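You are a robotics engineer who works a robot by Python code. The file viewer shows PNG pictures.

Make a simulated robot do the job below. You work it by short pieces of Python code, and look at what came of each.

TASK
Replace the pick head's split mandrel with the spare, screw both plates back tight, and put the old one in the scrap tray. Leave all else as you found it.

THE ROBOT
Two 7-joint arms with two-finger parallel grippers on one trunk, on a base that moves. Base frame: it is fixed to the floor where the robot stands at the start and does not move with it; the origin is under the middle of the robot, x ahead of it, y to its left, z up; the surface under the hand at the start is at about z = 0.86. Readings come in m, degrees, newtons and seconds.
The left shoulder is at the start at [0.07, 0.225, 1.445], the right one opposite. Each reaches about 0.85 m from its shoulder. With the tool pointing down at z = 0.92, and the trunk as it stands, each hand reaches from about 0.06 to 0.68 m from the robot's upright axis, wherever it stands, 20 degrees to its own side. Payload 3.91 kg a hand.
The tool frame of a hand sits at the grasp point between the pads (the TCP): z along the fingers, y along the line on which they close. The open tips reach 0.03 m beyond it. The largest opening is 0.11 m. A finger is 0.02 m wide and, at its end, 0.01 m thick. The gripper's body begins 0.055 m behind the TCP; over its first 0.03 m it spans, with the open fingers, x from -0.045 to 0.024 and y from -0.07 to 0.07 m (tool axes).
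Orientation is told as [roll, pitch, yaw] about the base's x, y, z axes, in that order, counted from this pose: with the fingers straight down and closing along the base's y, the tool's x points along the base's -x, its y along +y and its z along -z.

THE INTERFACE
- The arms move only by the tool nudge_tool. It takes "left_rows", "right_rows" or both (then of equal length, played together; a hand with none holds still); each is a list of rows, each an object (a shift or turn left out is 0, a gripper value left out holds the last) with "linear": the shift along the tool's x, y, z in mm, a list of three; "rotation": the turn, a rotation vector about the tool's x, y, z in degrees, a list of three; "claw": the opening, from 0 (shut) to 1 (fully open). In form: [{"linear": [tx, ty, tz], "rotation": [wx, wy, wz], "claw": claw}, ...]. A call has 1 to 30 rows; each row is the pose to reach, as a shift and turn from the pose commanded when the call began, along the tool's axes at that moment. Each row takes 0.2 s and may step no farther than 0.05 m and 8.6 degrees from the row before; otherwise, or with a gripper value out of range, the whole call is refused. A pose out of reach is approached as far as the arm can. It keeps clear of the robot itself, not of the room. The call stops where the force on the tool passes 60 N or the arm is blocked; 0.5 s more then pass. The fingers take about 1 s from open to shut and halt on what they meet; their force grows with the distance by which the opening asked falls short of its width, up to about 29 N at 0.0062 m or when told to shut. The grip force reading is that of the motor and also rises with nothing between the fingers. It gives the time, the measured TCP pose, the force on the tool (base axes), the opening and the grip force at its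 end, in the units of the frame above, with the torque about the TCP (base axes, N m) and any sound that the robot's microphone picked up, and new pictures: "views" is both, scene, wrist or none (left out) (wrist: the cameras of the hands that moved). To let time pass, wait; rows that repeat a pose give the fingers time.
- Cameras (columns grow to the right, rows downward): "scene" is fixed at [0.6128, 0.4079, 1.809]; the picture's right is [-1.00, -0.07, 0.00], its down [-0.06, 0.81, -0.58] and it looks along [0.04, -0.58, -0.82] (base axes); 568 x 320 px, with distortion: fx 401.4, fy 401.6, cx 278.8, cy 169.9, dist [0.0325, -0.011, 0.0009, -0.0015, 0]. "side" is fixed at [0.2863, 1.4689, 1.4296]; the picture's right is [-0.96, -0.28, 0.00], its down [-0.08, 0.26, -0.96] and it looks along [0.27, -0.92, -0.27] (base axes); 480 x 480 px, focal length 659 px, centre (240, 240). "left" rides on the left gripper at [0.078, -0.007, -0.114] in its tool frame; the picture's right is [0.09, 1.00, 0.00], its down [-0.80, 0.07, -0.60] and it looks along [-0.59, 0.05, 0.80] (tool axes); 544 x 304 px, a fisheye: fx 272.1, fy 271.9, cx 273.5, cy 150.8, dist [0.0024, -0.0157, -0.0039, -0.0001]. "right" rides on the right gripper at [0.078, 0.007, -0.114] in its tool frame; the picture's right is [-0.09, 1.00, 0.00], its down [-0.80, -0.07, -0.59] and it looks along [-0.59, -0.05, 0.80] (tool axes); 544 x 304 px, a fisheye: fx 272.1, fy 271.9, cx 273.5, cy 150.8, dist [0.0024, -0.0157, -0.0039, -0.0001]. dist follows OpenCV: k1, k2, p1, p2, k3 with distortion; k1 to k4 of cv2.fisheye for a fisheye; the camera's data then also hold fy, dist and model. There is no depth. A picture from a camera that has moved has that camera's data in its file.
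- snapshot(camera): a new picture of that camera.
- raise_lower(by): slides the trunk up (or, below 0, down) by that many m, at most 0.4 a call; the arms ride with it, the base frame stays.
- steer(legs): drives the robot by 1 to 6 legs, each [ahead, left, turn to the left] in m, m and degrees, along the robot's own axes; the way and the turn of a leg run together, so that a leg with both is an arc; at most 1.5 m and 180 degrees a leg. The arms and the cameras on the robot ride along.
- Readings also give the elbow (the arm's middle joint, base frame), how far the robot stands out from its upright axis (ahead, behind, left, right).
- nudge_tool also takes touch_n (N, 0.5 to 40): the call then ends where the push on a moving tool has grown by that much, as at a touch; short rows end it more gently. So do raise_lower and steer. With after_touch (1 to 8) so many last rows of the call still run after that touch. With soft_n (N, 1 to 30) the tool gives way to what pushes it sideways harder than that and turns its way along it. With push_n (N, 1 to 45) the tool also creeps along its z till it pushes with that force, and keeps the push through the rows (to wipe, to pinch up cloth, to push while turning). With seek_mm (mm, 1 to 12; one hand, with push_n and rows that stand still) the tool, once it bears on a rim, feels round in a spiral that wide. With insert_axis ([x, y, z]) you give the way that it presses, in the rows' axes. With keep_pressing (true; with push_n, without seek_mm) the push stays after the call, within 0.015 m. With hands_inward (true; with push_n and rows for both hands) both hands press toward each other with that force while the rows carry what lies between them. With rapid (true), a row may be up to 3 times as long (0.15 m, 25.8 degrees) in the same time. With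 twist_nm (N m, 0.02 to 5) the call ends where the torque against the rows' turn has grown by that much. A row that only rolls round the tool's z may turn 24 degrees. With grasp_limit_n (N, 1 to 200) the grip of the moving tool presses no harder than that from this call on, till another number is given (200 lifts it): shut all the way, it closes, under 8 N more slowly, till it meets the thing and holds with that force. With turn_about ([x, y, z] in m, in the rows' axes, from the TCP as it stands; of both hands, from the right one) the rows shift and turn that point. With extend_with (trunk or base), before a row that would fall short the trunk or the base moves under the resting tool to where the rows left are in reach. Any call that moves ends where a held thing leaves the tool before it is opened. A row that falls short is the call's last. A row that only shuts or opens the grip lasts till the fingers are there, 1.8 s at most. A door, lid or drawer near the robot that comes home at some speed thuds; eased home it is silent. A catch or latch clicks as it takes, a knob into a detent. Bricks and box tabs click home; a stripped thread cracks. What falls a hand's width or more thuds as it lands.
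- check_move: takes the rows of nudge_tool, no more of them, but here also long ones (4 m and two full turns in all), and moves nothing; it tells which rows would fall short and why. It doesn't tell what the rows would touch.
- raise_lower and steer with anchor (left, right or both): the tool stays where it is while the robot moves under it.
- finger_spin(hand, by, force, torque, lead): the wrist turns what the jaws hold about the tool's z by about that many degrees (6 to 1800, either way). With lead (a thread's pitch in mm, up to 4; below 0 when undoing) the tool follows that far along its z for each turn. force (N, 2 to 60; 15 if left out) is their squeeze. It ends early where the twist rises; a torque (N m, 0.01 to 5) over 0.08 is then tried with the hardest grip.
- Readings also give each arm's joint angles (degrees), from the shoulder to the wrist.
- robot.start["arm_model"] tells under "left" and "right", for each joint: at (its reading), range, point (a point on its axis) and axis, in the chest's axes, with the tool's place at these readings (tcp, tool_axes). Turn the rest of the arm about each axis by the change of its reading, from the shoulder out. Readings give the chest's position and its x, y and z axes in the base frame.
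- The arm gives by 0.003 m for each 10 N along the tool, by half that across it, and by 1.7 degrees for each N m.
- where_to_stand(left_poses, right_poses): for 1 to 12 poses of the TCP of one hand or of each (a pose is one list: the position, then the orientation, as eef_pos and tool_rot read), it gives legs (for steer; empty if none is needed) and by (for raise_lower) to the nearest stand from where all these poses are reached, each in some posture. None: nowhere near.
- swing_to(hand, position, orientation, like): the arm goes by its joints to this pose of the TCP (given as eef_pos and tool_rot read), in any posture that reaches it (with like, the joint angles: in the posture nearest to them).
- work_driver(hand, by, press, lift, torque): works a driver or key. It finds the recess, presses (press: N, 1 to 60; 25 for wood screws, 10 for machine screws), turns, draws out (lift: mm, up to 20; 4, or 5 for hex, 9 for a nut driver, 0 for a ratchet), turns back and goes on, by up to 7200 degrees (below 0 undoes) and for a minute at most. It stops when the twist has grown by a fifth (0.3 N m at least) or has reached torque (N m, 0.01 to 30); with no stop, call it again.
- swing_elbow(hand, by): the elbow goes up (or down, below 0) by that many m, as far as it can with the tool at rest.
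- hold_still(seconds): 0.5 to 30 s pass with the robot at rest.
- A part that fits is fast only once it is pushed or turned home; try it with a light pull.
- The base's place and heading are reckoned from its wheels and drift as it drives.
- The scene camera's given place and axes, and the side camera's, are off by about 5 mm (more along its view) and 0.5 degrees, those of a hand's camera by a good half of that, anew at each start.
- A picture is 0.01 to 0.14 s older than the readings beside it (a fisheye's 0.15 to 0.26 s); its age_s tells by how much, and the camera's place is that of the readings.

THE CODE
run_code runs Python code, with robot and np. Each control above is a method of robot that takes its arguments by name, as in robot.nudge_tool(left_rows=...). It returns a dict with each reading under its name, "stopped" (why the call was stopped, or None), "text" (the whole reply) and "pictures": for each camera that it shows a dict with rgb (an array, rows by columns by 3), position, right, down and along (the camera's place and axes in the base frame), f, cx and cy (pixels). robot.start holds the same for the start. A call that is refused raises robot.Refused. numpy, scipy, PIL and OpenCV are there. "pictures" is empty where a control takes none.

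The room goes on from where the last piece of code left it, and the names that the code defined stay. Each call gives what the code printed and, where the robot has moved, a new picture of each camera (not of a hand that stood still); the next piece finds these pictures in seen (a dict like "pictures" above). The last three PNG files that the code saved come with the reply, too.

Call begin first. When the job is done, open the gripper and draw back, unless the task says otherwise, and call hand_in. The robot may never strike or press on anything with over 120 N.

Request:
begin()

```text
The code runs in /workdir/runs/start0.
time_s: 0.0
left_eef_pos: [0.4427, -0.0321, 1.0741]
left_tool_rot: [0.0, 0.2, 0.0]
left_force: [-1.0, 0.6, 0.4]
left_wrist_torque: [0.01, 0.01, 0.0]
left_grip_width: 0.11
left_gripper_force: 0.0
left_joint angles: [15.2, -7.0, -37.6, 93.4, 11.4, -109.9, 27.3]
left_elbow: [0.1599, 0.177, 1.1627]
right_eef_pos: [0.3075, -0.4711, 1.1309]
right_tool_rot: [0.0, 0.1, 0.0]
right_force: [-0.2, 0.3, -0.3]
right_wrist_torque: [0.02, 0.01, -0.01]
right_grip_width: 0.1101
right_gripper_force: 0.0
right_joint angles: [-14.8, 134.1, -33.8, 121.4, -26.8, 15.1, 122.4]
right_elbow: [0.1387, -0.4489, 1.6339]
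trunk travel left (down, up): [-0.94, 0.0]
robot x, y, heading: [-0.0017, 0.0, -0.2]
stands out: [0.493, 0.265, 0.283, 0.541]
chest position: [0.0042, -0.0023, 1.4442]
chest axes: [[1.0, 0.0, -0.0029], [0.0, 1.0, 0.0022], [0.0029, -0.0022, 1.0]]
at 0 s; pictures: scene, right, left, side
```

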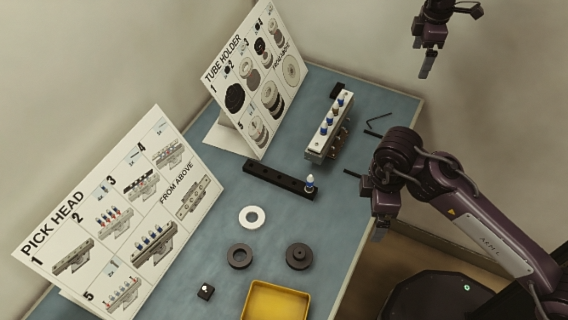

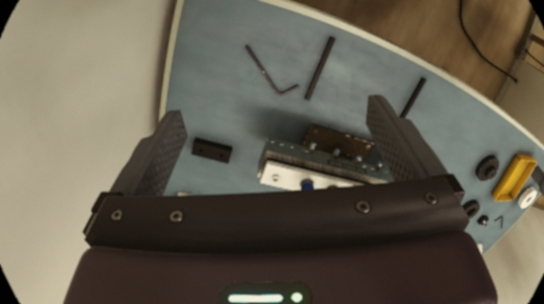

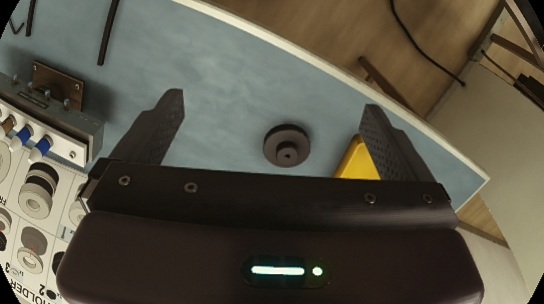

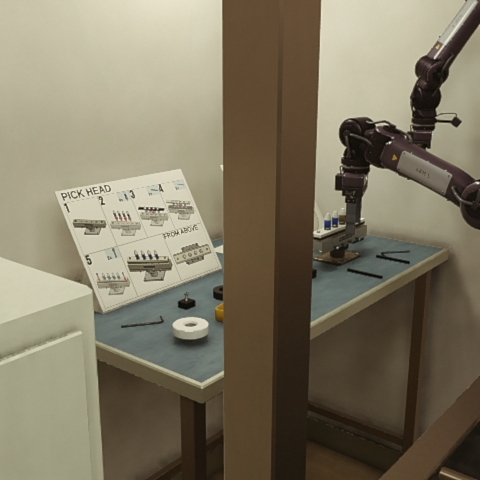

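```python
from PIL import Image
import cv2, os
print(robot.start.keys())
print(robot.start['text'])
print(robot.start['arm_model'])
P=robot.start['pictures']
for k,v in P.items():
    print(k,{a:b for a,b in v.items() if a!='rgb'})
def save(name,img,s=3,box=None):
    im=Image.fromarray(img)
    if box: im=im.crop(box)
    im=im.resize((int(im.width*s),int(im.height*s)),Image.LANCZOS); im.save(name); return os.path.abspath(name)
print(save('a.png',P['scene']['rgb'],3))
save('b.png',P['scene']['rgb'],6,(0,90,240,320))
save('c.png',P['side']['rgb'],5,(40,160,240,360))
```

```text
dict_keys(['stopped', 'text', 'time_s', 'left_eef_pos', 'left_tool_rot', 'left_force', 'left_wrist_torque', 'left_grip_width', 'left_gripper_force', 'left_joint angles', 'left_elbow', 'right_eef_pos', 'right_tool_rot', 'right_force', 'right_wrist_torque', 'right_grip_width', 'right_gripper_force', 'right_joint angles', 'right_elbow', 'trunk travel left (down, up)', 'robot x, y, heading', 'stands out', 'chest position', 'chest axes', 'pictures', 'arm_model'])
time_s: 0.0
left_eef_pos: [0.4427, -0.0321, 1.0741]
left_tool_rot: [0.0, 0.2, 0.0]
left_force: [-1.0, 0.6, 0.4]
left_wrist_torque: [0.01, 0.01, 0.0]
left_grip_width: 0.11
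left_gripper_force: 0.0
left_joint angles: [15.2, -7.0, -37.6, 93.4, 11.4, -109.9, 27.3]
left_elbow: [0.1599, 0.177, 1.1627]
right_eef_pos: [0.3075, -0.4711, 1.1309]
right_tool_rot: [0.0, 0.1, 0.0]
right_force: [-0.2, 0.3, -0.3]
right_wrist_torque: [0.02, 0.01, -0.01]
right_grip_width: 0.1101
right_gripper_force: 0.0
right_joint angles: [-14.8, 134.1, -33.8, 121.4, -26.8, 15.1, 122.4]
right_elbow: [0.1387, -0.4489, 1.6339]
trunk travel left (down, up): [-0.94, 0.0]
robot x, y, heading: [-0.0017, 0.0, -0.2]
stands out: [0.493, 0.265, 0.283, 0.541]
chest position: [0.0042, -0.0023, 1.4442]
chest axes: [[1.0, 0.0, -0.0029], [0.0, 1.0, 0.0022], [0.0029, -0.0022, 1.0]]
{'left': {'at': [15.18, -6.95, -37.64, 93.42, 11.41, -109.87, 27.29], 'range': [[-66.0, 170.0], [-23.0, 147.0], [-147.0, 147.0], [2.0, 144.0], [-84.0, 84.0], [-115.0, 115.0], [-172.0, 172.0]], 'point': [[0.0657, 0.1582, 0.0], [0.0658, 0.2282, -0.0001], [0.0894, 0.2171, -0.0862], [0.1595, 0.1791, -0.2816], [0.3728, 0.0057, -0.2037], [0.4354, -0.0265, -0.1778], [0.4356, -0.0267, -0.2328]], 'axis': [[0.0, -1.0, 0.0022], [0.9643, 0.0006, 0.2647], [-0.2628, 0.1232, 0.957], [-0.6143, -0.7861, -0.0675], [-0.3067, 0.1591, 0.9384], [-0.4584, -0.8887, 0.0008], [-0.0049, 0.0035, 1.0]], 'slides': [False, False, False, False, False, False, False], 'tcp': [0.4363, -0.0272, -0.3678], 'tool_axes': [[-1.0, 0.0, -0.0049], [0.0, 1.0, -0.0035], [0.0049, -0.0035, -1.0]]}, 'right': {'at': [-14.83, 134.06, -33.76, 121.37, -26.76, 15.14, 122.4], 'range': [[-66.0, 170.0], [-23.0, 147.0], [-147.0, 147.0], [2.0, 144.0], [-84.0, 84.0], [-115.0, 115.0], [-172.0, 172.0]], 'point': [[0.0657, -0.1518, 0.0007], [0.0657, -0.2218, 0.0009], [0.0816, -0.2863, 0.0616], [0.1326, -0.4447, 0.1913], [0.288, -0.449, -0.0484], [0.2988, -0.4657, -0.1208],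 [0.299, -0.4659, -0.1758]], 'axis': [[0.0, -1.0, 0.0022], [-0.9674, 0.0006, 0.2531], [0.176, -0.7171, 0.6744], [0.6888, 0.5791, 0.436], [0.5163, -0.8141, 0.2657], [0.8442, 0.5361, 0.0022], [0.0044, -0.0028, -1.0]], 'slides': [False, False, False, False, False, False, False], 'tcp': [0.2996, -0.4662, -0.3107], 'tool_axes': [[-1.0, -0.0004, -0.0044], [-0.0004, 1.0, -0.0028], [0.0044, -0.0028, -1.0]]}}
scene {'position': array([0.6128, 0.4079, 1.809 ]), 'right': array([-0.9974, -0.0726,  0.    ]), 'down': array([-0.0592,  0.8133, -0.5789]), 'along': array([ 0.042 , -0.5774, -0.8154]), 'f': 401.4, 'cx': 278.8, 'cy': 169.9, 'fy': 401.6, 'dist': array([ 0.0325, -0.011 ,  0.0009, -0.0015,  0.    ]), 'model': 'radial', 'age_s': 0.137}
right {'position': array([ 0.2286, -0.4652,  1.2445]), 'right': array([0.0873, 0.9962, 0.0021]), 'down': array([ 0.8025, -0.0715,  0.5924]), 'along': array([ 0.5902, -0.0501, -0.8057]), 'f': 272.1, 'cx': 273.5, 'cy': 150.8, 'fy': 271.9, 'dist': array([ 0.0024, -0.0157, -0.0039, -0.0001]), 'model': 'fisheye', 'age_s': 0.163}
left {'position': array([ 0.3657, -0.0369,  1.188 ]), 'right': array([-0.0884,  0.9961,  0.    ]), 'down': array([0.8004, 0.071 , 0.5954]), 'along': array([ 0.593 ,  0.0527, -0.8034]), 'f': 272.1, 'cx': 273.5, 'cy': 150.8, 'fy': 271.9, 'dist': array([ 0.0024, -0.0157, -0.0039, -0.0001]), 'model': 'fisheye', 'age_s': 0.23}
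side {'position': array([0.2863, 1.4689, 1.4296]), 'right': array([-0.9603, -0.279 ,  0.    ]), 'down': array([-0.0759,  0.2612, -0.9623]), 'along': array([ 0.2685, -0.9241, -0.2721]), 'f': 659.4, 'cx': 240.0, 'cy': 240.0, 'age_s': 0.136}
/workdir/runs/start0/a.png
at 0 s; pictures: a.png, b.png, c.png
```

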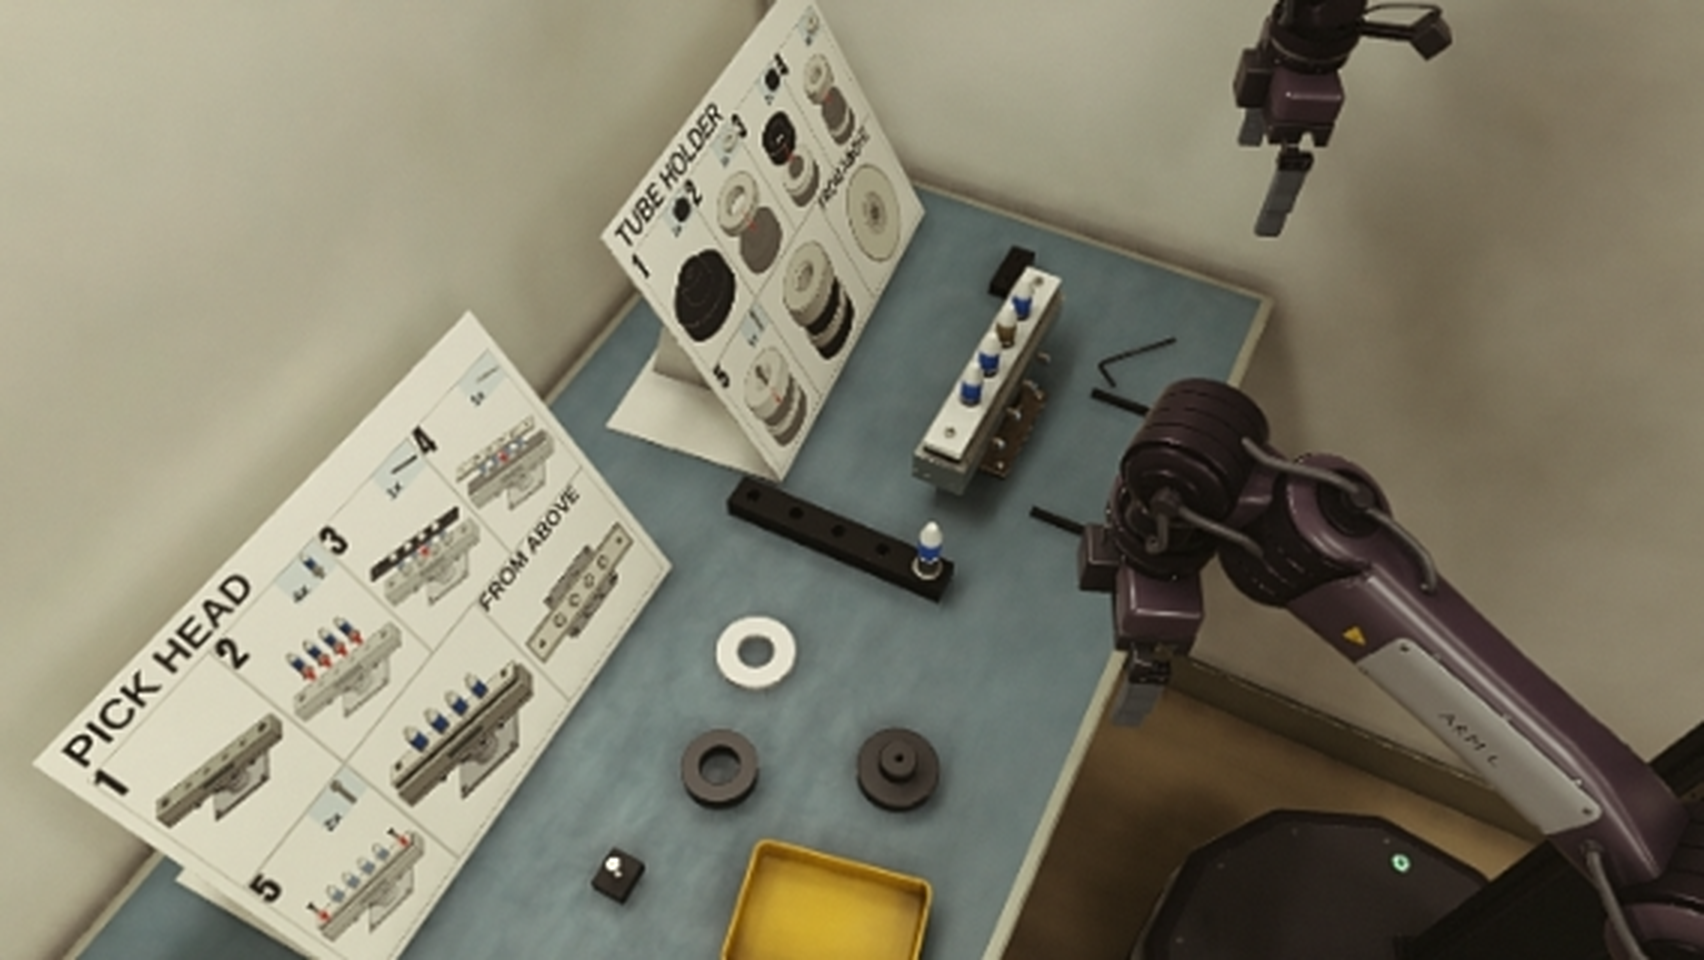

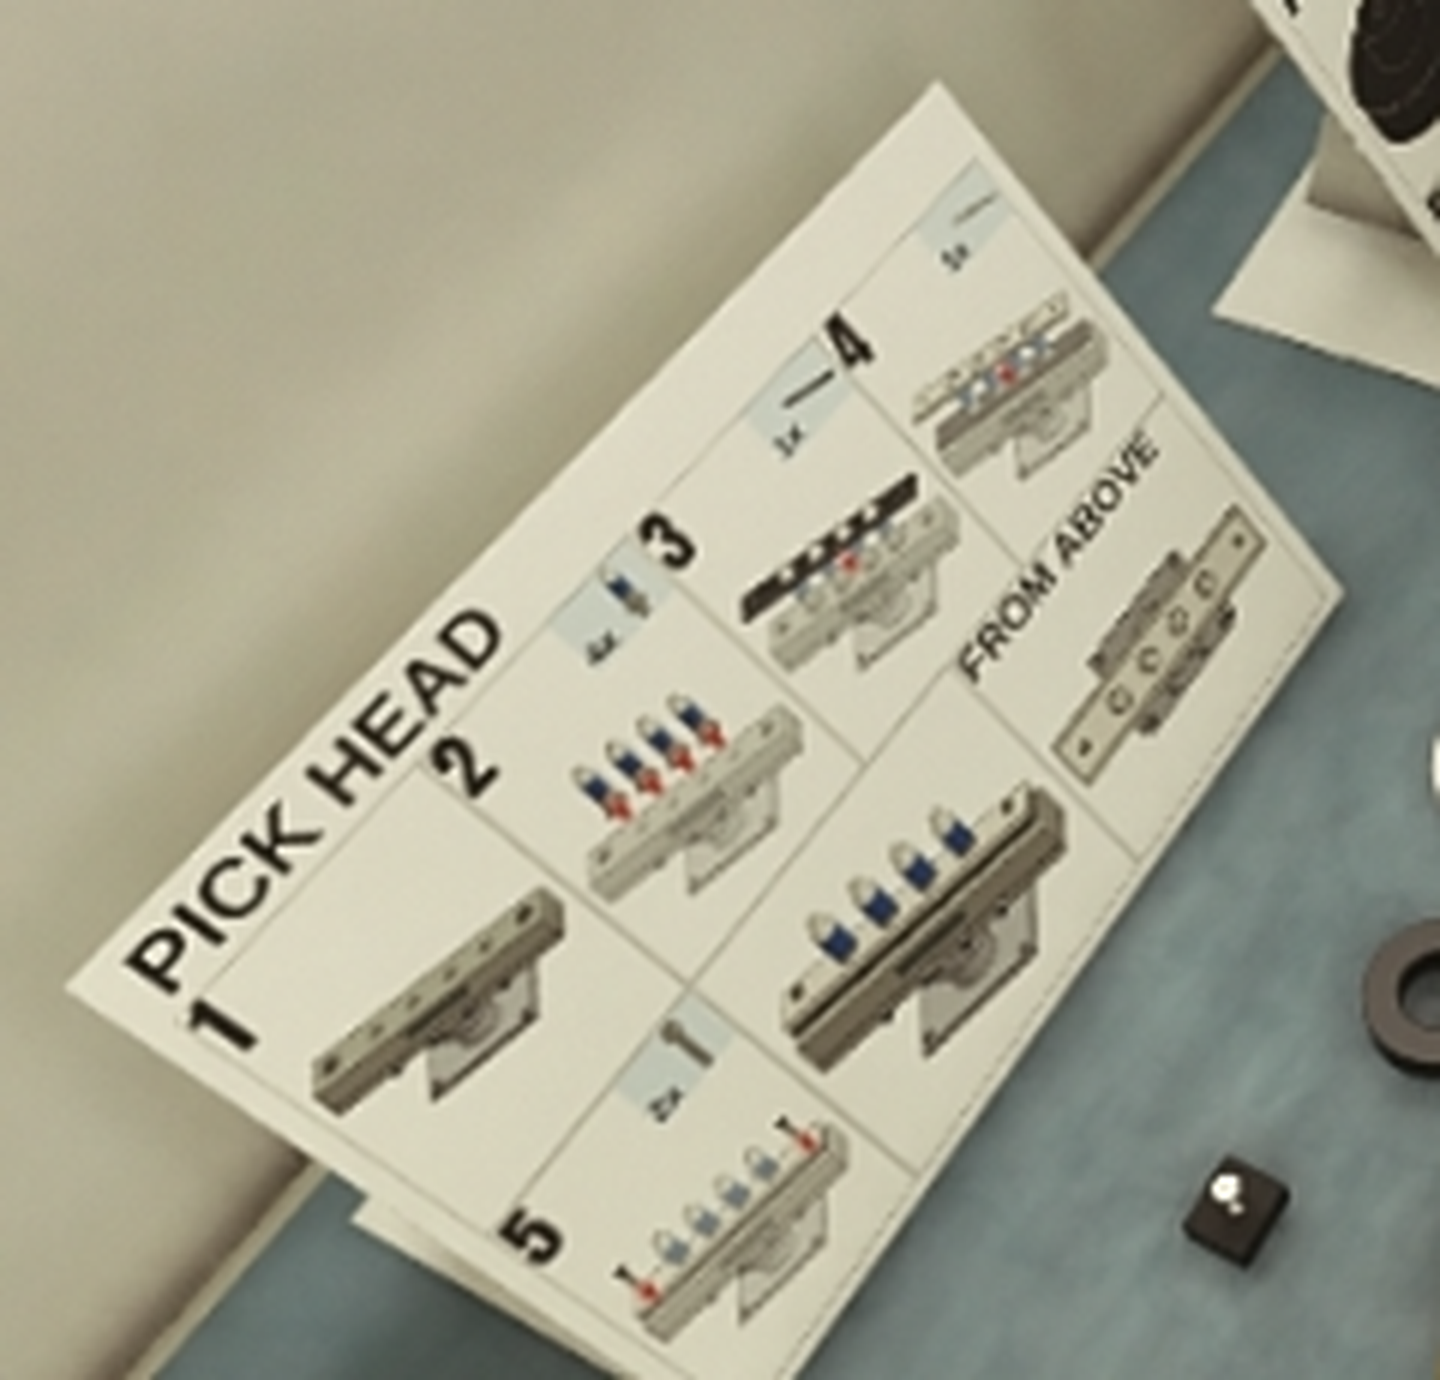

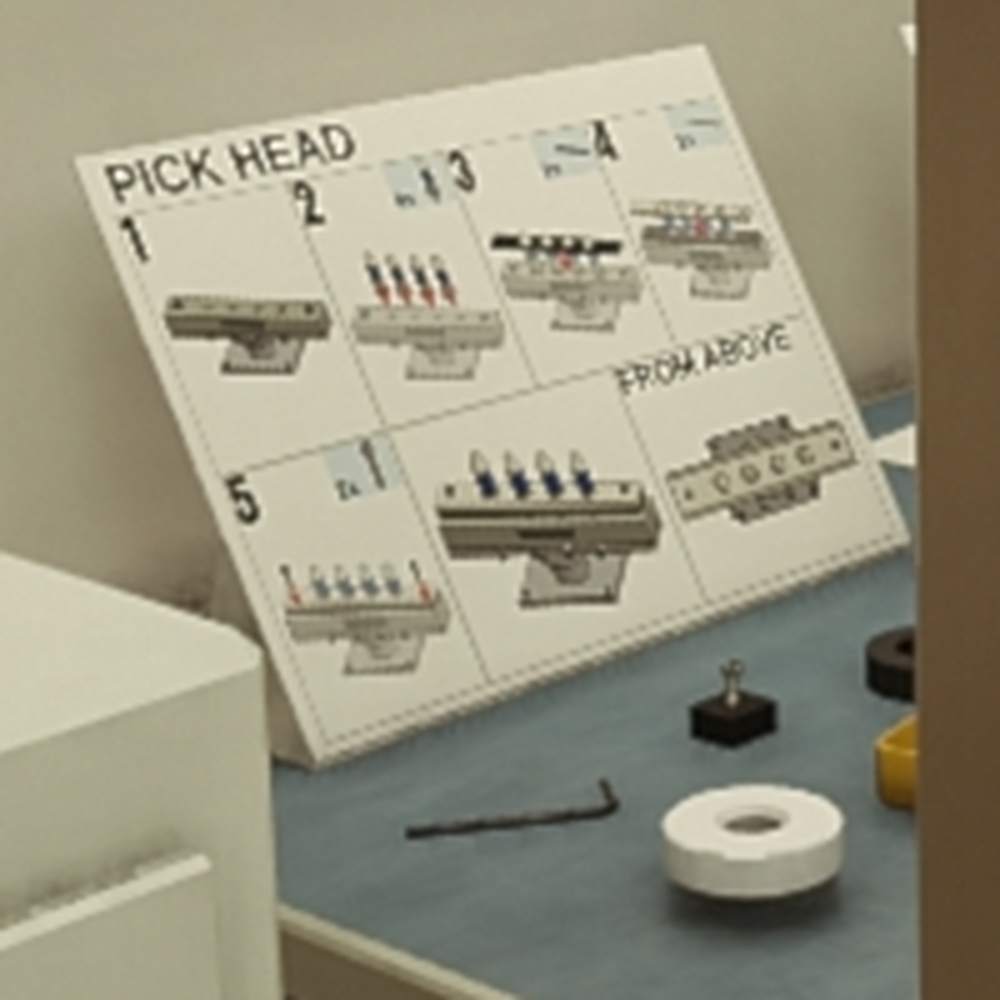

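```python
from scipy.spatial.transform import Rotation as Rot
import time
def ray(p,u,v):
    x=(u-p['cx'])/p['f']; y=(v-p['cy'])/p.get('fy',p['f'])
    m=p.get('model')
    if m=='fisheye':
        k=p['dist']; td=np.hypot(x,y); th=td
        for i in range(20):
            th=td/(1+k[0]*th**2+k[1]*th**4+k[2]*th**6+k[3]*th**8)
        d=np.array([x/td*np.sin(th),y/td*np.sin(th),np.cos(th)]) if td>1e-9 else np.array([0,0,1.])
    elif m=='radial':
        K=np.array([[p['f'],0,p['cx']],[0,p['fy'],p['cy']],[0,0,1]])
        q=cv2.undistortPoints(np.array([[[u,v]]],float),K,np.array(p['dist']))[0,0]
        d=np.array([q[0],q[1],1])
    else: d=np.array([x,y,1])
    w=d[0]*np.array(p['right'])+d[1]*np.array(p['down'])+d[2]*np.array(p['along'])
    return w/np.linalg.norm(w)
def onz(p,u,v,z):
    d=ray(p,u,v); o=np.array(p['position']); return o+d*(z-o[2])/d[2]
def proj(p,X):
    X=np.atleast_2d(X)-p['position']
    c=np.stack([X@p['right'],X@p['down'],X@p['along']],1)
    m=p.get('model')
    if m=='fisheye':
        r=np.hypot(c[:,0],c[:,1])+1e-12; th=np.arctan2(r,c[:,2]); k=p['dist']
        td=th*(1+k[0]*th**2+k[1]*th**4+k[2]*th**6+k[3]*th**8)
        x=c[:,0]/r*td; y=c[:,1]/r*td
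    else:
        x=c[:,0]/c[:,2]; y=c[:,1]/c[:,2]
        if m=='radial':
            k1,k2,p1,p2,k3=p['dist']; r2=x*x+y*y; s=1+k1*r2+k2*r2**2+k3*r2**3
            x,y=x*s+2*p1*x*y+p2*(r2+2*x*x), y*s+p1*(r2+2*y*y)+2*p2*x*y
    return np.stack([x*p['f']+p['cx'],y*p.get('fy',p['f'])+p['cy']],1)
def tri(obs):
    A=np.zeros((3,3));b=np.zeros(3)
    for p,u,v in obs:
        d=ray(p,u,v);M=np.eye(3)-np.outer(d,d);A+=M;b+=M@p['position']
    X=np.linalg.solve(A,b)
    return X,[np.round(proj(p,X)[0]-[u,v],1) for p,u,v in obs]
np.set_printoptions(precision=4,suppress=True,linewidth=150)
S=P['scene']
for n,(u,v,z) in dict(corner=(1270,300,.86),edge=(985,955,.86),screwA=(950,432,.95),screwB=(1038,281,.95),spare=(930,570,.88),rackend=(752,495,.88),keytip=(1175,341,.86),keybend=(1102,364,.86),rod1=(1093,394,.865),rod2=(1033,512,.865),blk=(1012,268,.875),tray=(830,900,.86),farcorner=(915,185,.86)).items():
    print(n,onz(S,u/3,v/3,z))
save('a.png',P['right']['rgb'],3)
save('b.png',P['left']['rgb'],3)
save('c.png',P['scene']['rgb'],9,(270,70,410,210))
```

```text
corner [ 0.2068 -0.5806  0.86  ]
edge [0.5182 0.1427 0.86  ]
screwA [ 0.5595 -0.295   0.95  ]
screwB [ 0.4744 -0.4976  0.95  ]
spare [ 0.5705 -0.1888  0.88  ]
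rackend [ 0.7422 -0.2613  0.88  ]
keytip [ 0.3159 -0.5115  0.86  ]
keybend [ 0.3955 -0.4727  0.86  ]
rod1 [ 0.4081 -0.4257  0.865 ]
rod2 [ 0.473  -0.2716  0.865 ]
blk [ 0.4906 -0.5951  0.875 ]
tray [0.6393 0.1099 0.86  ]
farcorner [ 0.6025 -0.7445  0.86  ]
at 0 s; pictures: a.png, b.png, c.png
```

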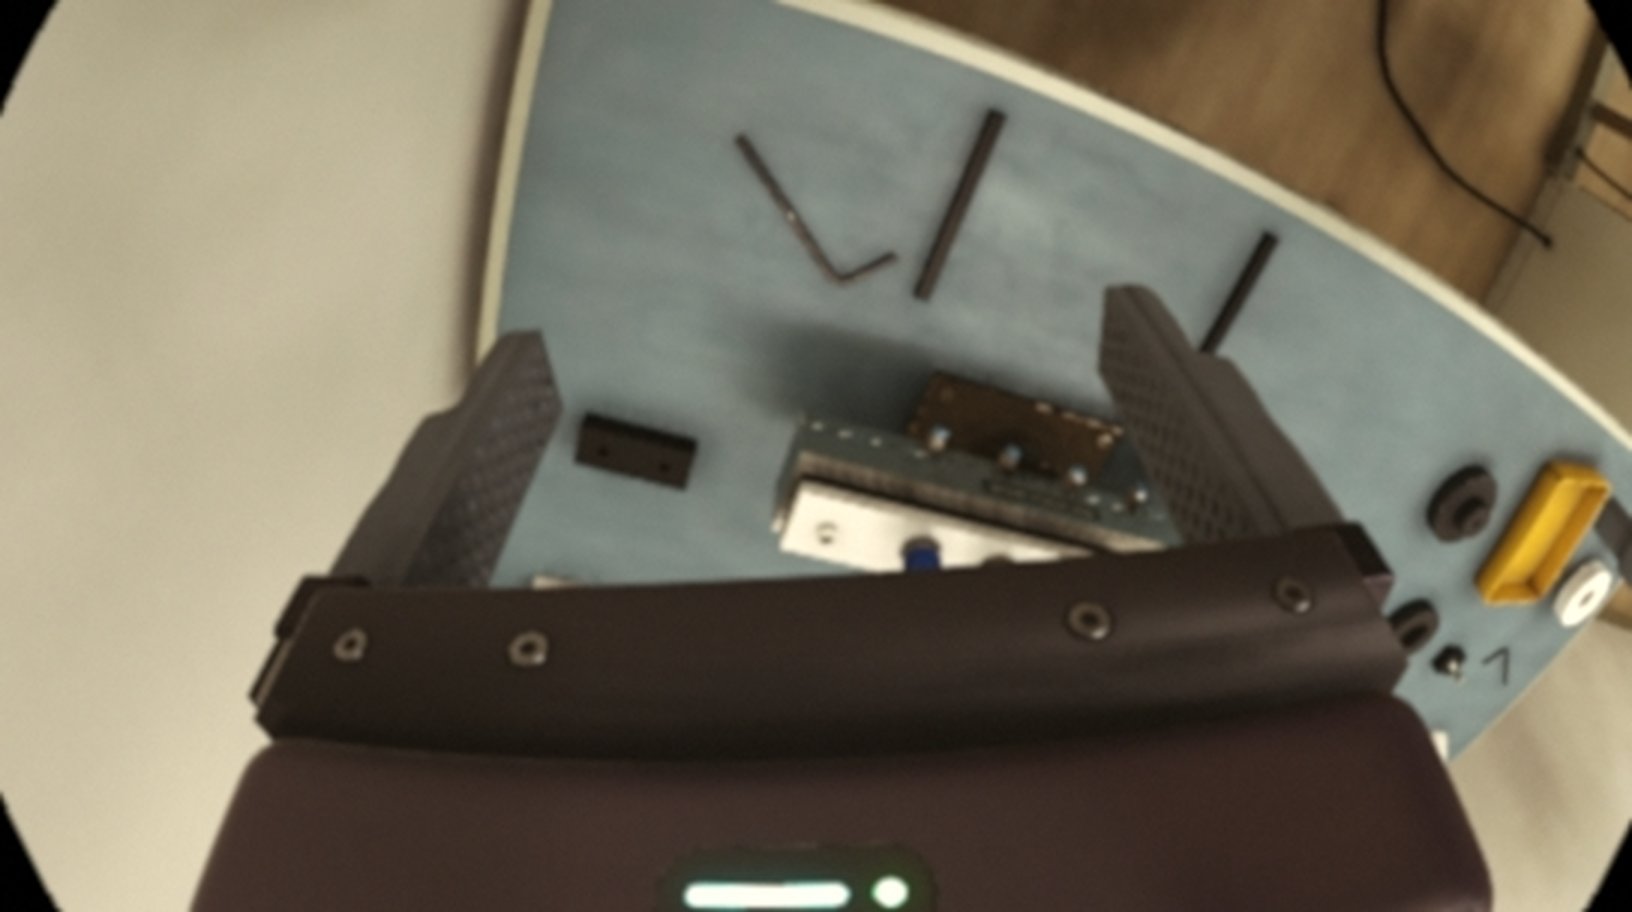

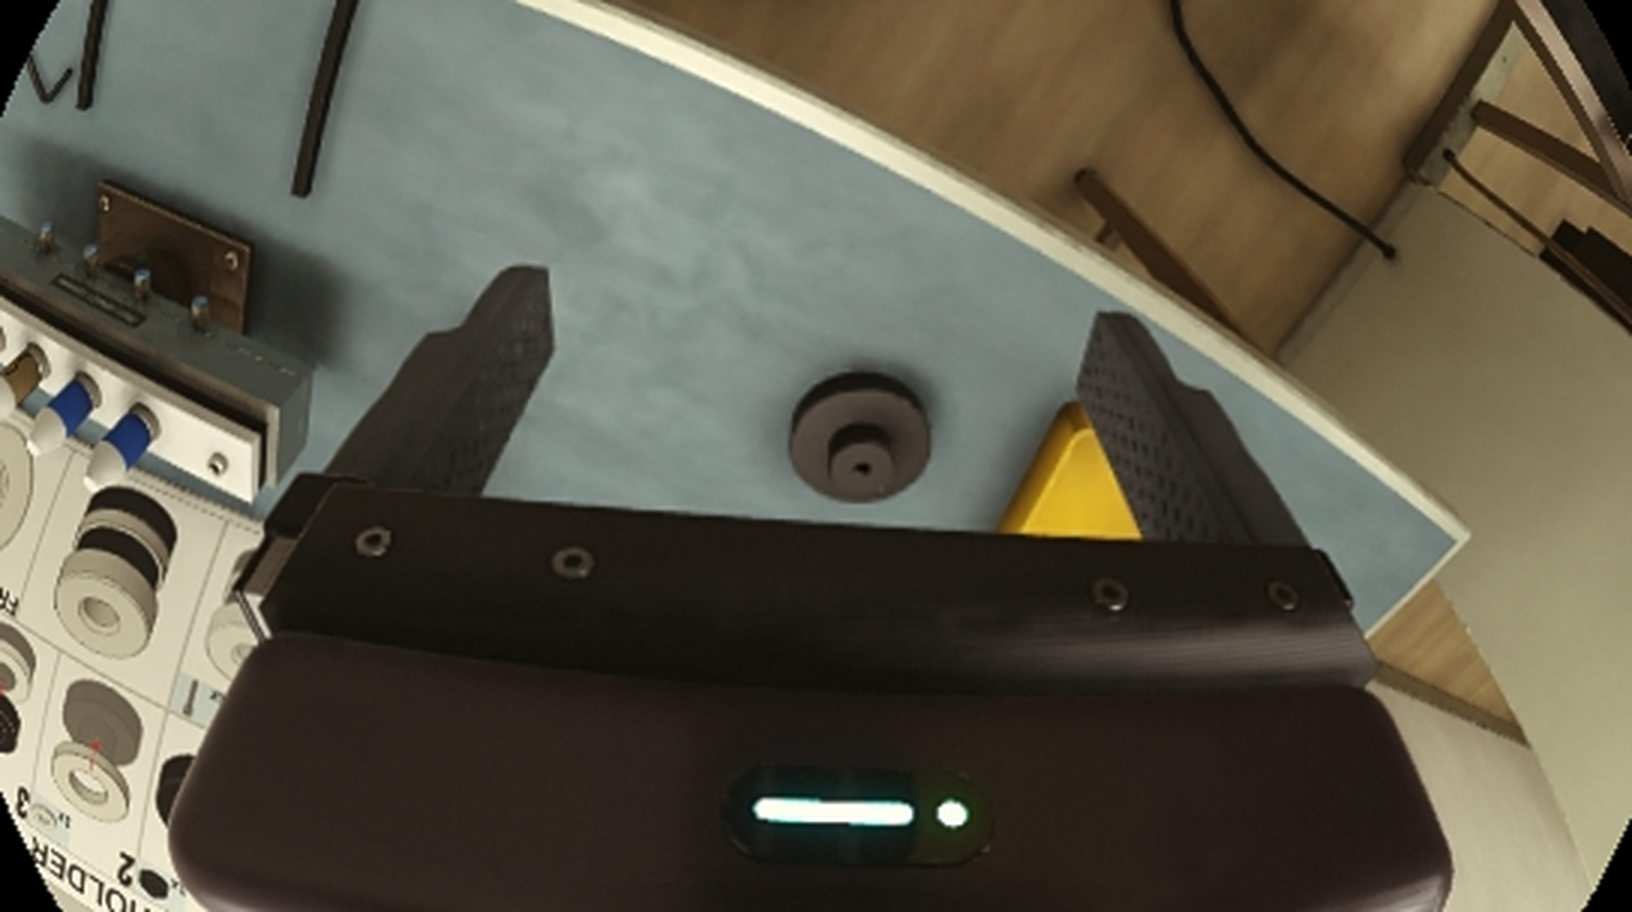

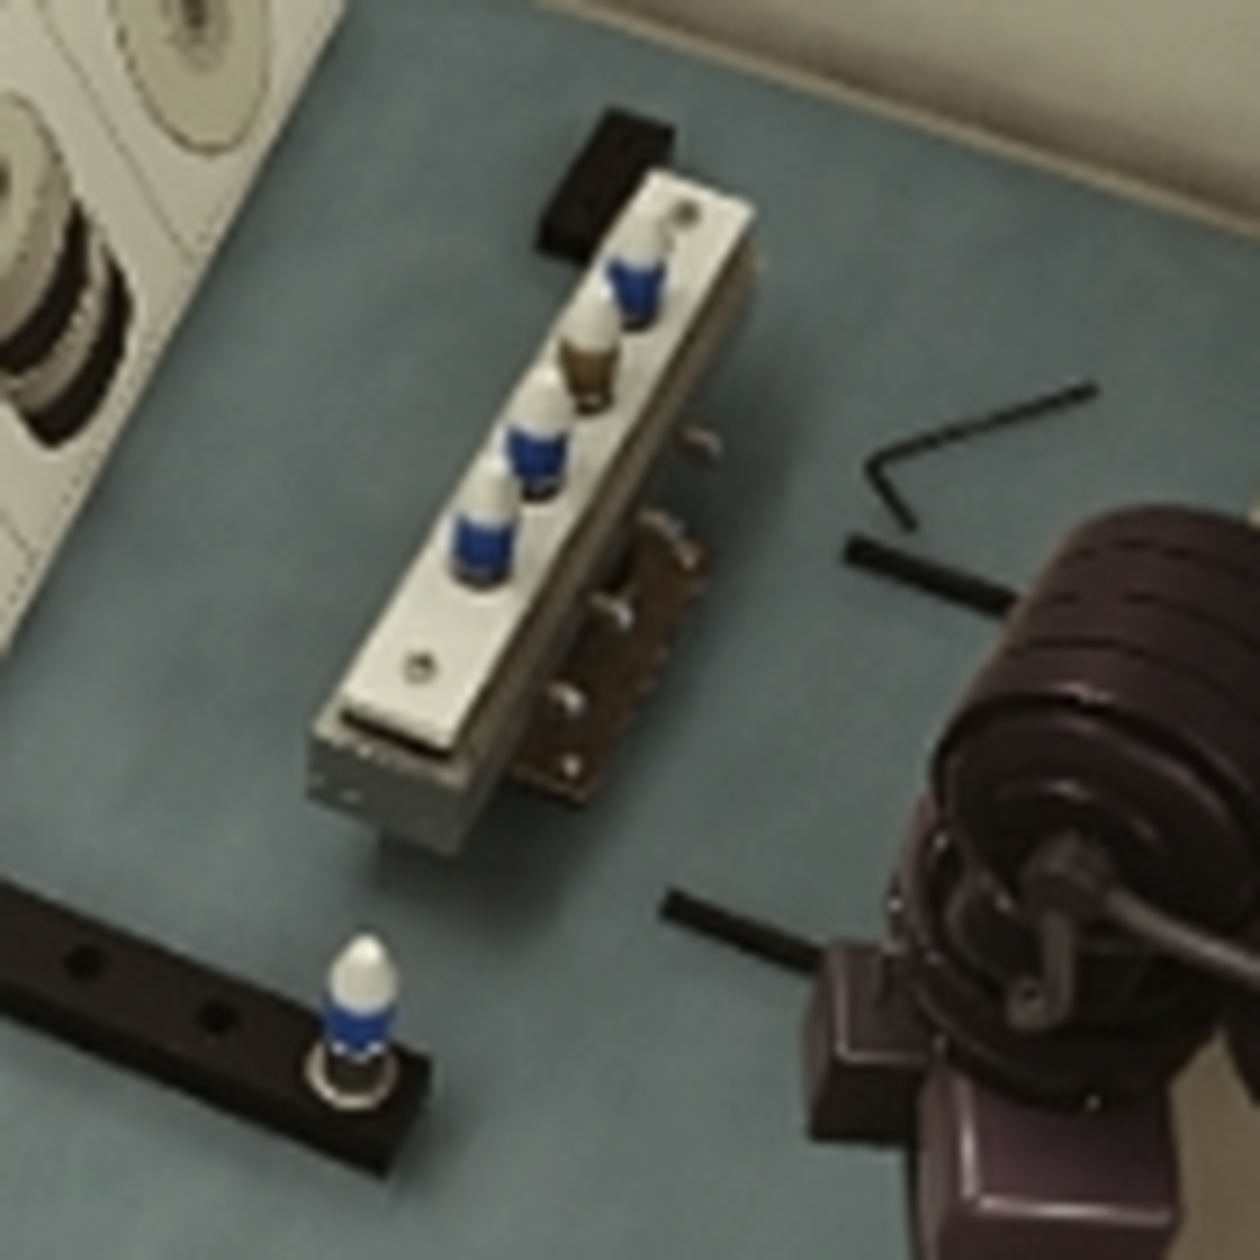

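```python
ang=np.radians(-23.3); U=np.array([np.cos(ang),np.sin(ang),0]); V=np.array([-np.sin(ang),np.cos(ang),0]); Z=np.array([0,0,1.])
def uv(p): return np.array([p@U,p@V,p[2]])
for (u,v,z) in [(1170,690,0),(1520,865,0),(1180,657,0.08),(1540,825,0.08),(1270,300,.86),(915,185,.86),(640,295,.86),(100,930,.86)]:
    p=onz(S,u/3,v/3,z); print(p,uv(p))
Lp=P['left'];Rp=P['right']
print('screwA',tri([(S,270+421/9,70+666/9),(Lp,218/3,464/3)]))
print('screwB',tri([(S,270+684/9,70+212/9),(Rp,826/3,533/3)]))
print('keybend',tri([(S,270+872/9,70+465/9),(Rp,840/3,281/3),(Lp,47/3,100/3)]))
print('rod2',tri([(S,270+668/9,70+903/9),(Lp,301/3,192/3)]))
AM=robot.start['arm_model']
R0=np.diag([-1.,1,-1])
def rpy2R(r): return Rot.from_euler('xyz',r,degrees=True).as_matrix()@R0
def R2rpy(R): return Rot.from_matrix(R@R0.T).as_euler('xyz',degrees=True)
def fk(h,q):
    m=AM[h]; Rm=np.eye(3); t=np.zeros(3); pts=[];axs=[]
    for i in range(7):
        p=np.array(m['point'][i]);a=np.array(m['axis'][i]);a=a/np.linalg.norm(a)
        pts.append(Rm@p+t);axs.append(Rm@a)
        Ri=Rot.from_rotvec(a*np.radians(q[i]-m['at'][i])).as_matrix()
        t=t+Rm@(p-Ri@p);Rm=Rm@Ri
    return Rm@np.array(m['tcp'])+t,Rm@np.array(m['tool_axes']).T,np.array(pts),np.array(axs)
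for h in ['left','right']:
    print(fk(h,[0,0,0,0,0,0,0]))
```

```text
[ 0.1261 -0.5473  0.    ] [ 0.3323 -0.4527  0.    ]
[-0.3731 -0.2926  0.    ] [-0.227  -0.4163  0.    ]
[ 0.1263 -0.5658  0.08  ] [ 0.3398 -0.4697  0.08  ]
[-0.3741 -0.3248  0.08  ] [-0.2151 -0.4462  0.08  ]
[ 0.2068 -0.5806  0.86  ] [ 0.4196 -0.4514  0.86  ]
[ 0.6025 -0.7445  0.86  ] [ 0.8478 -0.4455  0.86  ]
[ 0.8989 -0.5382  0.86  ] [ 1.0385 -0.1388  0.86  ]
[1.1946 0.1696 0.86  ] [1.0301 0.6282 0.86  ]
screwA (array([ 0.5605, -0.2814,  0.9642]), [array([-0.2,  0.6]), array([-1.1,  0.2])])
screwB (array([ 0.4776, -0.4832,  0.9656]), [array([-0.2, -0.4]), array([ 0.5, -0.8])])
keybend (array([ 0.4002, -0.4687,  0.8615]), [array([-0.9,  0.2]), array([ 0.5, -0.9]), array([-1. , -0.4])])
rod2 (array([ 0.4739, -0.2686,  0.8688]), [array([-0. ,  0.4]), array([-0.7,  0.2])])
(array([ 0.0684,  0.2262, -0.8502]), array([[-1.    ,  0.0002,  0.003 ],
       [ 0.0002,  1.    , -0.0024],
       [-0.003 , -0.0024, -1.    ]]), array([[ 0.0657,  0.1582,  0.    ],
       [ 0.0658,  0.2282, -0.0001],
       [ 0.066 ,  0.228 , -0.0901],
       [ 0.0867,  0.2275, -0.3001],
       [ 0.0676,  0.2268, -0.5852],
       [ 0.0678,  0.2267, -0.6602],
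       [ 0.0679,  0.2265, -0.7152]]), array([[ 0.    , -1.    ,  0.0022],
       [ 1.    ,  0.    ,  0.003 ],
       [-0.003 ,  0.0023,  1.    ],
       [-0.0001, -1.    ,  0.0023],
       [ 1.    , -0.0001,  0.003 ],
       [-0.0001, -1.    ,  0.0023],
       [-0.003 ,  0.0024,  1.    ]]))
(array([ 0.0682, -0.2236, -0.8491]), array([[-1.    , -0.0001,  0.0028],
       [-0.0001,  1.    , -0.0023],
       [-0.0028, -0.0023, -1.    ]]), array([[ 0.0657, -0.1518,  0.0007],
       [ 0.0657, -0.2218,  0.0009],
       [ 0.066 , -0.222 , -0.0891],
       [ 0.0866, -0.2225, -0.2991],
       [ 0.0674, -0.2232, -0.5841],
       [ 0.0677, -0.2233, -0.6592],
       [ 0.0678, -0.2234, -0.7142]]), array([[ 0.    , -1.    ,  0.0022],
       [-1.    ,  0.    , -0.0029],
       [ 0.0029, -0.0023, -1.    ],
       [-0.0001, -1.    ,  0.0023],
       [-1.    ,  0.    , -0.0028],
       [-0.    , -1.    ,  0.0023],
       [ 0.0028, -0.0023, -1.    ]]))
at 0 s; pictures: none, as the robot has not moved
```

```python
from scipy.optimize import least_squares
ST={}
def upd(r):
    for k,v in r.items():
        if k not in('pictures','text'): ST[k]=v
    return r
upd(robot.start)
def pose(h): return np.array(ST[h+'_eef_pos']),rpy2R(ST[h+'_tool_rot'])
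def chest(): return np.array(ST['chest position']),np.array(ST['chest axes']).T
def ik(h,p,R,q0,cp=None,cR=None,w=0.003,elb=None):
    if cp is None: cp,cR=chest()
    pc=cR.T@(p-cp);Rc=cR.T@R
    rg=np.array(AM[h]['range'])
    def f(q):
        t,Rm,pts,_=fk(h,q)
        e=np.r_[(t-pc)*10,Rot.from_matrix(Rm@Rc.T).as_rotvec()*3,w*np.radians(q-q0)]
        return e
    s=least_squares(f,np.clip(q0,rg[:,0]+1,rg[:,1]-1),bounds=(rg[:,0],rg[:,1]))
    t,Rm,pts,_=fk(h,s.x)
    return s.x,np.linalg.norm(s.fun[:6]),pts@cR.T+cp
def brief(r,hs=('left','right')):
    s='t=%.1f stopped=%s'%(r['time_s'],r['stopped'])
    for h in hs:
        if h+'_eef_pos' in r:
            s+='\n %s pos %s uv %s rot %s F %s T %s w %.4f gf %.1f q %s elb_uv %s'%(h,np.array(r[h+'_eef_pos']),uv(np.array(r[h+'_eef_pos'])),r[h+'_tool_rot'],r[h+'_force'],r[h+'_wrist_torque'],r[h+'_grip_width'],r[h+'_gripper_force'],r[h+'_joint angles'],np.round(uv(np.array(r[h+'_elbow'])),3))
    print(s)
r=upd(robot.steer(legs=[[0,0.2,0]]))
print(r['text'])
```

```text
time_s: 2.1
left_eef_pos: [0.444, 0.1707, 1.0743]
left_tool_rot: [-0.1, 0.2, 0.0]
left_force: [0.3, 0.0, -0.1]
left_wrist_torque: [-0.02, 0.0, -0.01]
left_grip_width: 0.11
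left_gripper_force: 0.0
left_joint angles: [15.2, -7.0, -37.6, 93.4, 11.4, -110.0, 27.3]
left_elbow: [0.1654, 0.3752, 1.1647]
right_eef_pos: [0.3083, -0.2697, 1.1311]
right_tool_rot: [-0.1, 0.1, 0.1]
right_force: [0.4, 0.4, -0.2]
right_wrist_torque: [-0.02, 0.01, -0.01]
right_grip_width: 0.1101
right_gripper_force: 0.1
right_joint angles: [-14.9, 134.1, -33.6, 121.3, -26.8, 15.2, 122.4]
right_elbow: [0.1379, -0.2507, 1.632]
trunk travel left (down, up): [-0.94, 0.0]
robot x, y, heading: [0.0012, 0.2038, 0.1]
stands out: [0.493, 0.265, 0.286, 0.539]
chest position: [0.0049, 0.1991, 1.4452]
chest axes: [[1.0, 0.0003, -0.0028], [-0.0003, 1.0, 0.0004], [0.0028, -0.0004, 1.0]]
at 2 s; pictures: scene, right, left, side
```

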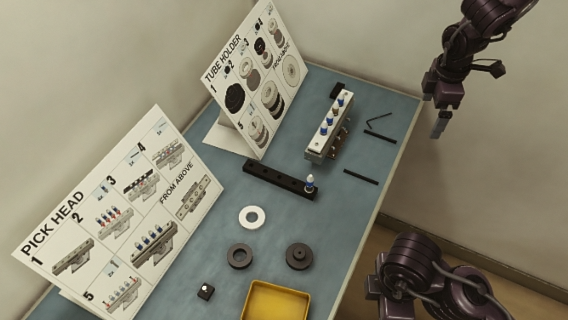

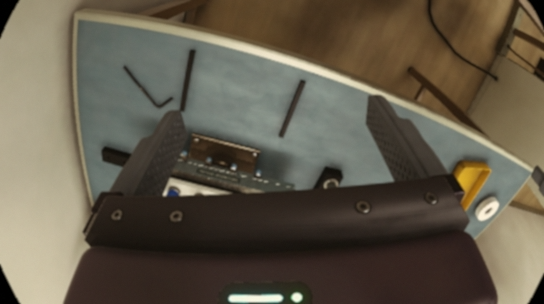

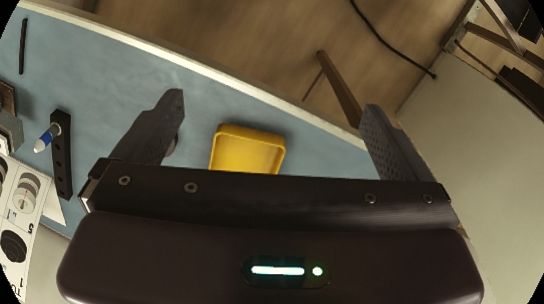

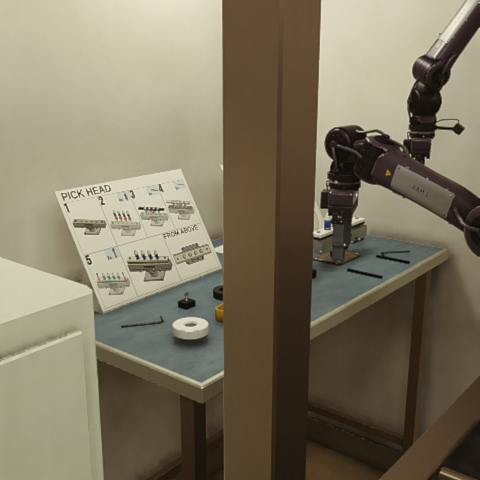

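```python
SCENE0=seen['scene']; SIDE0=seen['side']; R_1=seen['right']; L_1=seen['left']
def mkrows(h,p=None,R=None,step=0.03,rstep=6,claw=None,n=None,hold=0):
    p0,Rc=pose(h)
    p=p0 if p is None else np.array(p,float); R=Rc if R is None else R
    d=Rc.T@(p-p0); w=np.degrees(Rot.from_matrix(Rc.T@R).as_rotvec())
    if n is None: n=int(max(1,np.ceil(np.linalg.norm(d)/step),np.ceil(np.linalg.norm(w)/rstep)))
    rows=[]
    for i in list(range(1,n+1))+[n]*hold:
        row={'linear':(d*1000*i/n).tolist(),'rotation':(w*i/n).tolist()}
        if claw is not None: row['claw']=claw
        rows.append(row)
    return rows
def go(h,p=None,R=None,step=0.03,rstep=6,claw=None,hold=0,quiet=False,**kw):
    while True:
        rows=mkrows(h,p,R,step,rstep,claw,hold=hold)
        last=len(rows)<=30
        r=upd(robot.nudge_tool(**{h+'_rows':rows[:30]},**kw))
        if last or r['stopped']: break
    if not quiet or r['stopped']: brief(r,[h])
    return r
def chk(h,p=None,R=None):
    r=robot.check_move(**{h+'_rows':mkrows(h,p,R,0.05,8.5)[:30]}); print(r['text'])
r=go('left',[0.47,0.40,1.15],rpy2R([0,-35,0]))
print(r['text'])
tp=np.array([0.46,0.13,1.15]);tR=rpy2R([0,-35,0])
q,e,pts=ik('right',tp,tR,np.array([15,0,-20,95,0,-80,0.]));print(q,e,pts)
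```

```text
t=4.9 stopped=None
 left pos [0.4683 0.3984 1.1516] uv [0.2725 0.5511 1.1516] rot [0.1, -34.9, -0.1] F [-0.2, -0.4, 0.2] T [0.01, 0.02, 0.02] w 0.1100 gf 0.0 q [-10.0, 7.9, -8.9, 130.4, 8.6, -84.7, 3.2] elb_uv [-0.148  0.438  1.147]
time_s: 4.9
left_eef_pos: [0.4683, 0.3984, 1.1516]
left_tool_rot: [0.1, -34.9, -0.1]
left_force: [-0.2, -0.4, 0.2]
left_wrist_torque: [0.01, 0.02, 0.02]
left_grip_width: 0.11
left_gripper_force: 0.0
left_joint angles: [-10.0, 7.9, -8.9, 130.4, 8.6, -84.7, 3.2]
left_elbow: [0.0372, 0.4609, 1.1472]
right_eef_pos: [0.3071, -0.272, 1.1313]
right_tool_rot: [0.0, 0.1, 0.0]
right_force: [-0.2, 0.2, -0.7]
right_wrist_torque: [0.0, -0.01, 0.02]
right_grip_width: 0.1101
right_gripper_force: 0.0
right_joint angles: [-15.0, 133.9, -33.6, 121.0, -26.8, 15.4, 122.3]
right_elbow: [0.1373, -0.2497, 1.6347]
left joints allow a turn about the tool's z of: [230.0, -220.0]
trunk travel left (down, up): [-0.94, 0.0]
robot x, y, heading: [0.0012, 0.2037, 0.1]
stands out: [0.492, 0.265, 0.319, 0.541]
chest position: [0.0037, 0.1976, 1.4454]
chest axes: [[1.0, 0.0001, -0.0023], [-0.0001, 1.0, 0.0013], [0.0023, -0.0013, 1.0]]
[ 12.9426  24.444  -45.2538 123.641   11.9303 -91.1878  38.2528] 1.070011088022952e-05 [[ 0.0694  0.0458  1.4458]
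 [ 0.0694 -0.0242  1.4459]
 [ 0.0879 -0.0615  1.3661]
 [ 0.1458 -0.1357  1.1773]
 [ 0.3038  0.0834  1.2704]
 [ 0.3511  0.1299  1.3056]
 [ 0.3826  0.1299  1.2605]]
at 5 s; pictures: scene, left, side
```

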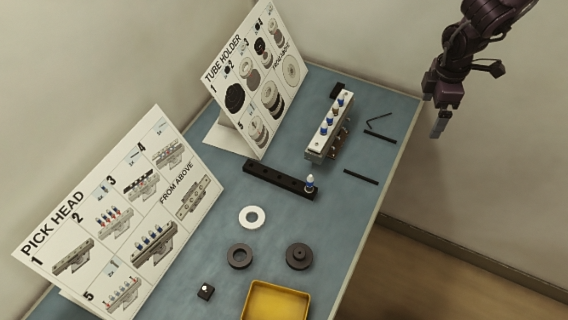

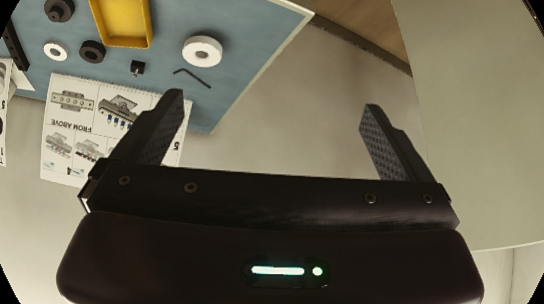

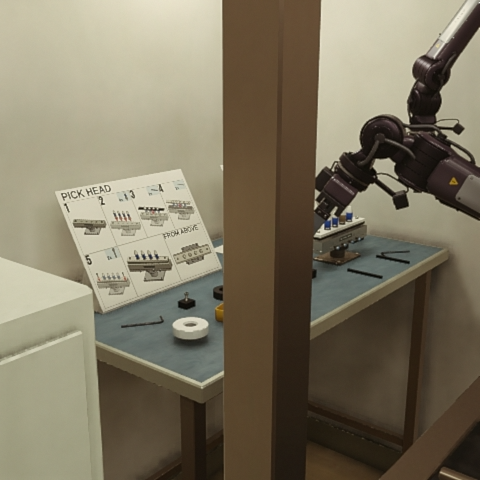

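```python
SCENE0=seen['scene']
try:
    r=upd(robot.swing_to(hand='right',position=[0.48,0.12,1.15],orientation=[0,-35,0],like=[10,10,-35,120,10,-88,30]))
    brief(r)
except robot.Refused as e: print('refused',e)
```

```text
t=10.0 stopped=None
 left pos [0.4673 0.3992 1.15  ] uv [0.2713 0.5515 1.15  ] rot [0.0, -34.9, -0.1] F [0.6, 0.1, 1.0] T [0.0, -0.01, 0.0] w 0.1100 gf 0.0 q [-10.0, 8.0, -9.0, 130.4, 8.7, -84.7, 3.3] elb_uv [-0.148  0.441  1.15 ]
 right pos [0.48   0.1199 1.1492] uv [0.3934 0.3    1.1492] rot [0.2, -34.9, 0.0] F [0.2, 0.2, 0.2] T [-0.01, 0.03, 0.03] w 0.1101 gf 0.1 q [12.2, 22.3, -42.1, 121.9, 15.7, -90.2, 31.0] elb_uv [ 0.184 -0.059  1.17 ]
at 10 s; pictures: scene, right, side
```

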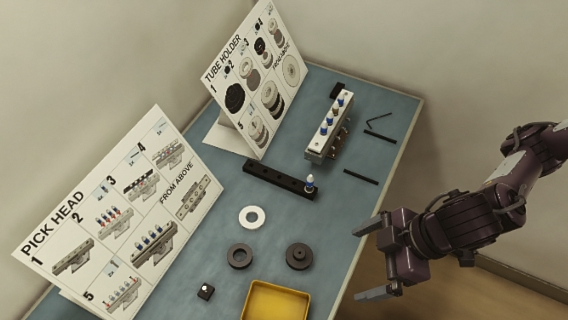

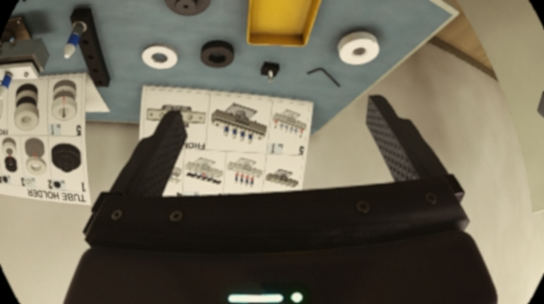

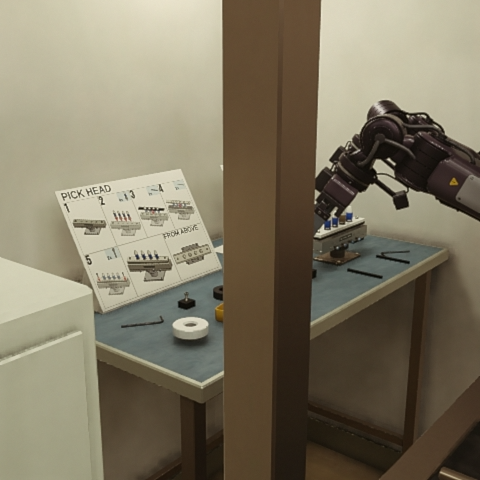

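```python
r=go('right',[0.43,0.11,1.12],rpy2R([0,-35,25]))
r=upd(robot.swing_elbow(hand='right',by=-0.03)); print(r['text'])
def plan_stance(u,v,hd):
    x,y,h=ST['robot x, y, heading']
    T=u*U+v*V; H=hd-23.3
    Rr=Rot.from_euler('z',H-h,degrees=True).as_matrix()
    for k in ['left_eef_pos','right_eef_pos','left_elbow','right_elbow']:
        print(k,uv(T+Rr@(np.array(ST[k])-[x,y,0])))
    return T,H
plan_stance(0.19,-0.06,-28)
```

```text
t=11.4 stopped=None
 right pos [0.4313 0.1113 1.1207] uv [0.3521 0.2728 1.1207] rot [-0.1, -34.9, 24.8] F [-0.6, 1.1, 1.0] T [-0.01, -0.01, 0.02] w 0.1101 gf 0.0 q [-17.2, -1.7, -15.7, 129.5, -3.3, -78.8, -8.7] elb_uv [ 0.006 -0.012  1.151]
time_s: 12.6
left_eef_pos: [0.4678, 0.3995, 1.1495]
left_tool_rot: [0.0, -34.9, -0.1]
left_force: [-0.1, 0.3, 0.8]
left_wrist_torque: [0.03, 0.01, -0.01]
left_grip_width: 0.11
left_gripper_force: 0.1
left_joint angles: [-9.9, 7.9, -9.0, 130.3, 8.7, -84.7, 3.3]
left_elbow: [0.0386, 0.4596, 1.1495]
right_eef_pos: [0.4332, 0.1105, 1.1209]
right_tool_rot: [-0.4, -35.0, 24.8]
right_force: [0.0, 0.3, -0.4]
right_wrist_torque: [0.02, 0.01, 0.02]
right_grip_width: 0.1101
right_gripper_force: 0.0
right_joint angles: [-12.9, -0.8, -7.1, 128.1, -44.6, -78.5, 27.7]
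right_elbow: [0.0209, -0.018, 1.1474]
right hand out of reach, approached as far as the arm can: row 1
trunk travel left (down, up): [-0.94, 0.0]
robot x, y, heading: [0.0012, 0.2037, 0.1]
stands out: [0.492, 0.265, 0.321, 0.28]
chest position: [0.0041, 0.2001, 1.4459]
chest axes: [[1.0, 0.0, -0.0023], [0.0, 1.0, -0.0002], [0.0023, 0.0002, 1.0]]
left_eef_pos [ 0.6938 -0.1071  1.1495]
right_eef_pos [ 0.5272 -0.3457  1.1209]
left_elbow [0.3435 0.1481 1.1495]
right_elbow [ 0.103  -0.2648  1.1474]
at 13 s; pictures: scene, right, side
```

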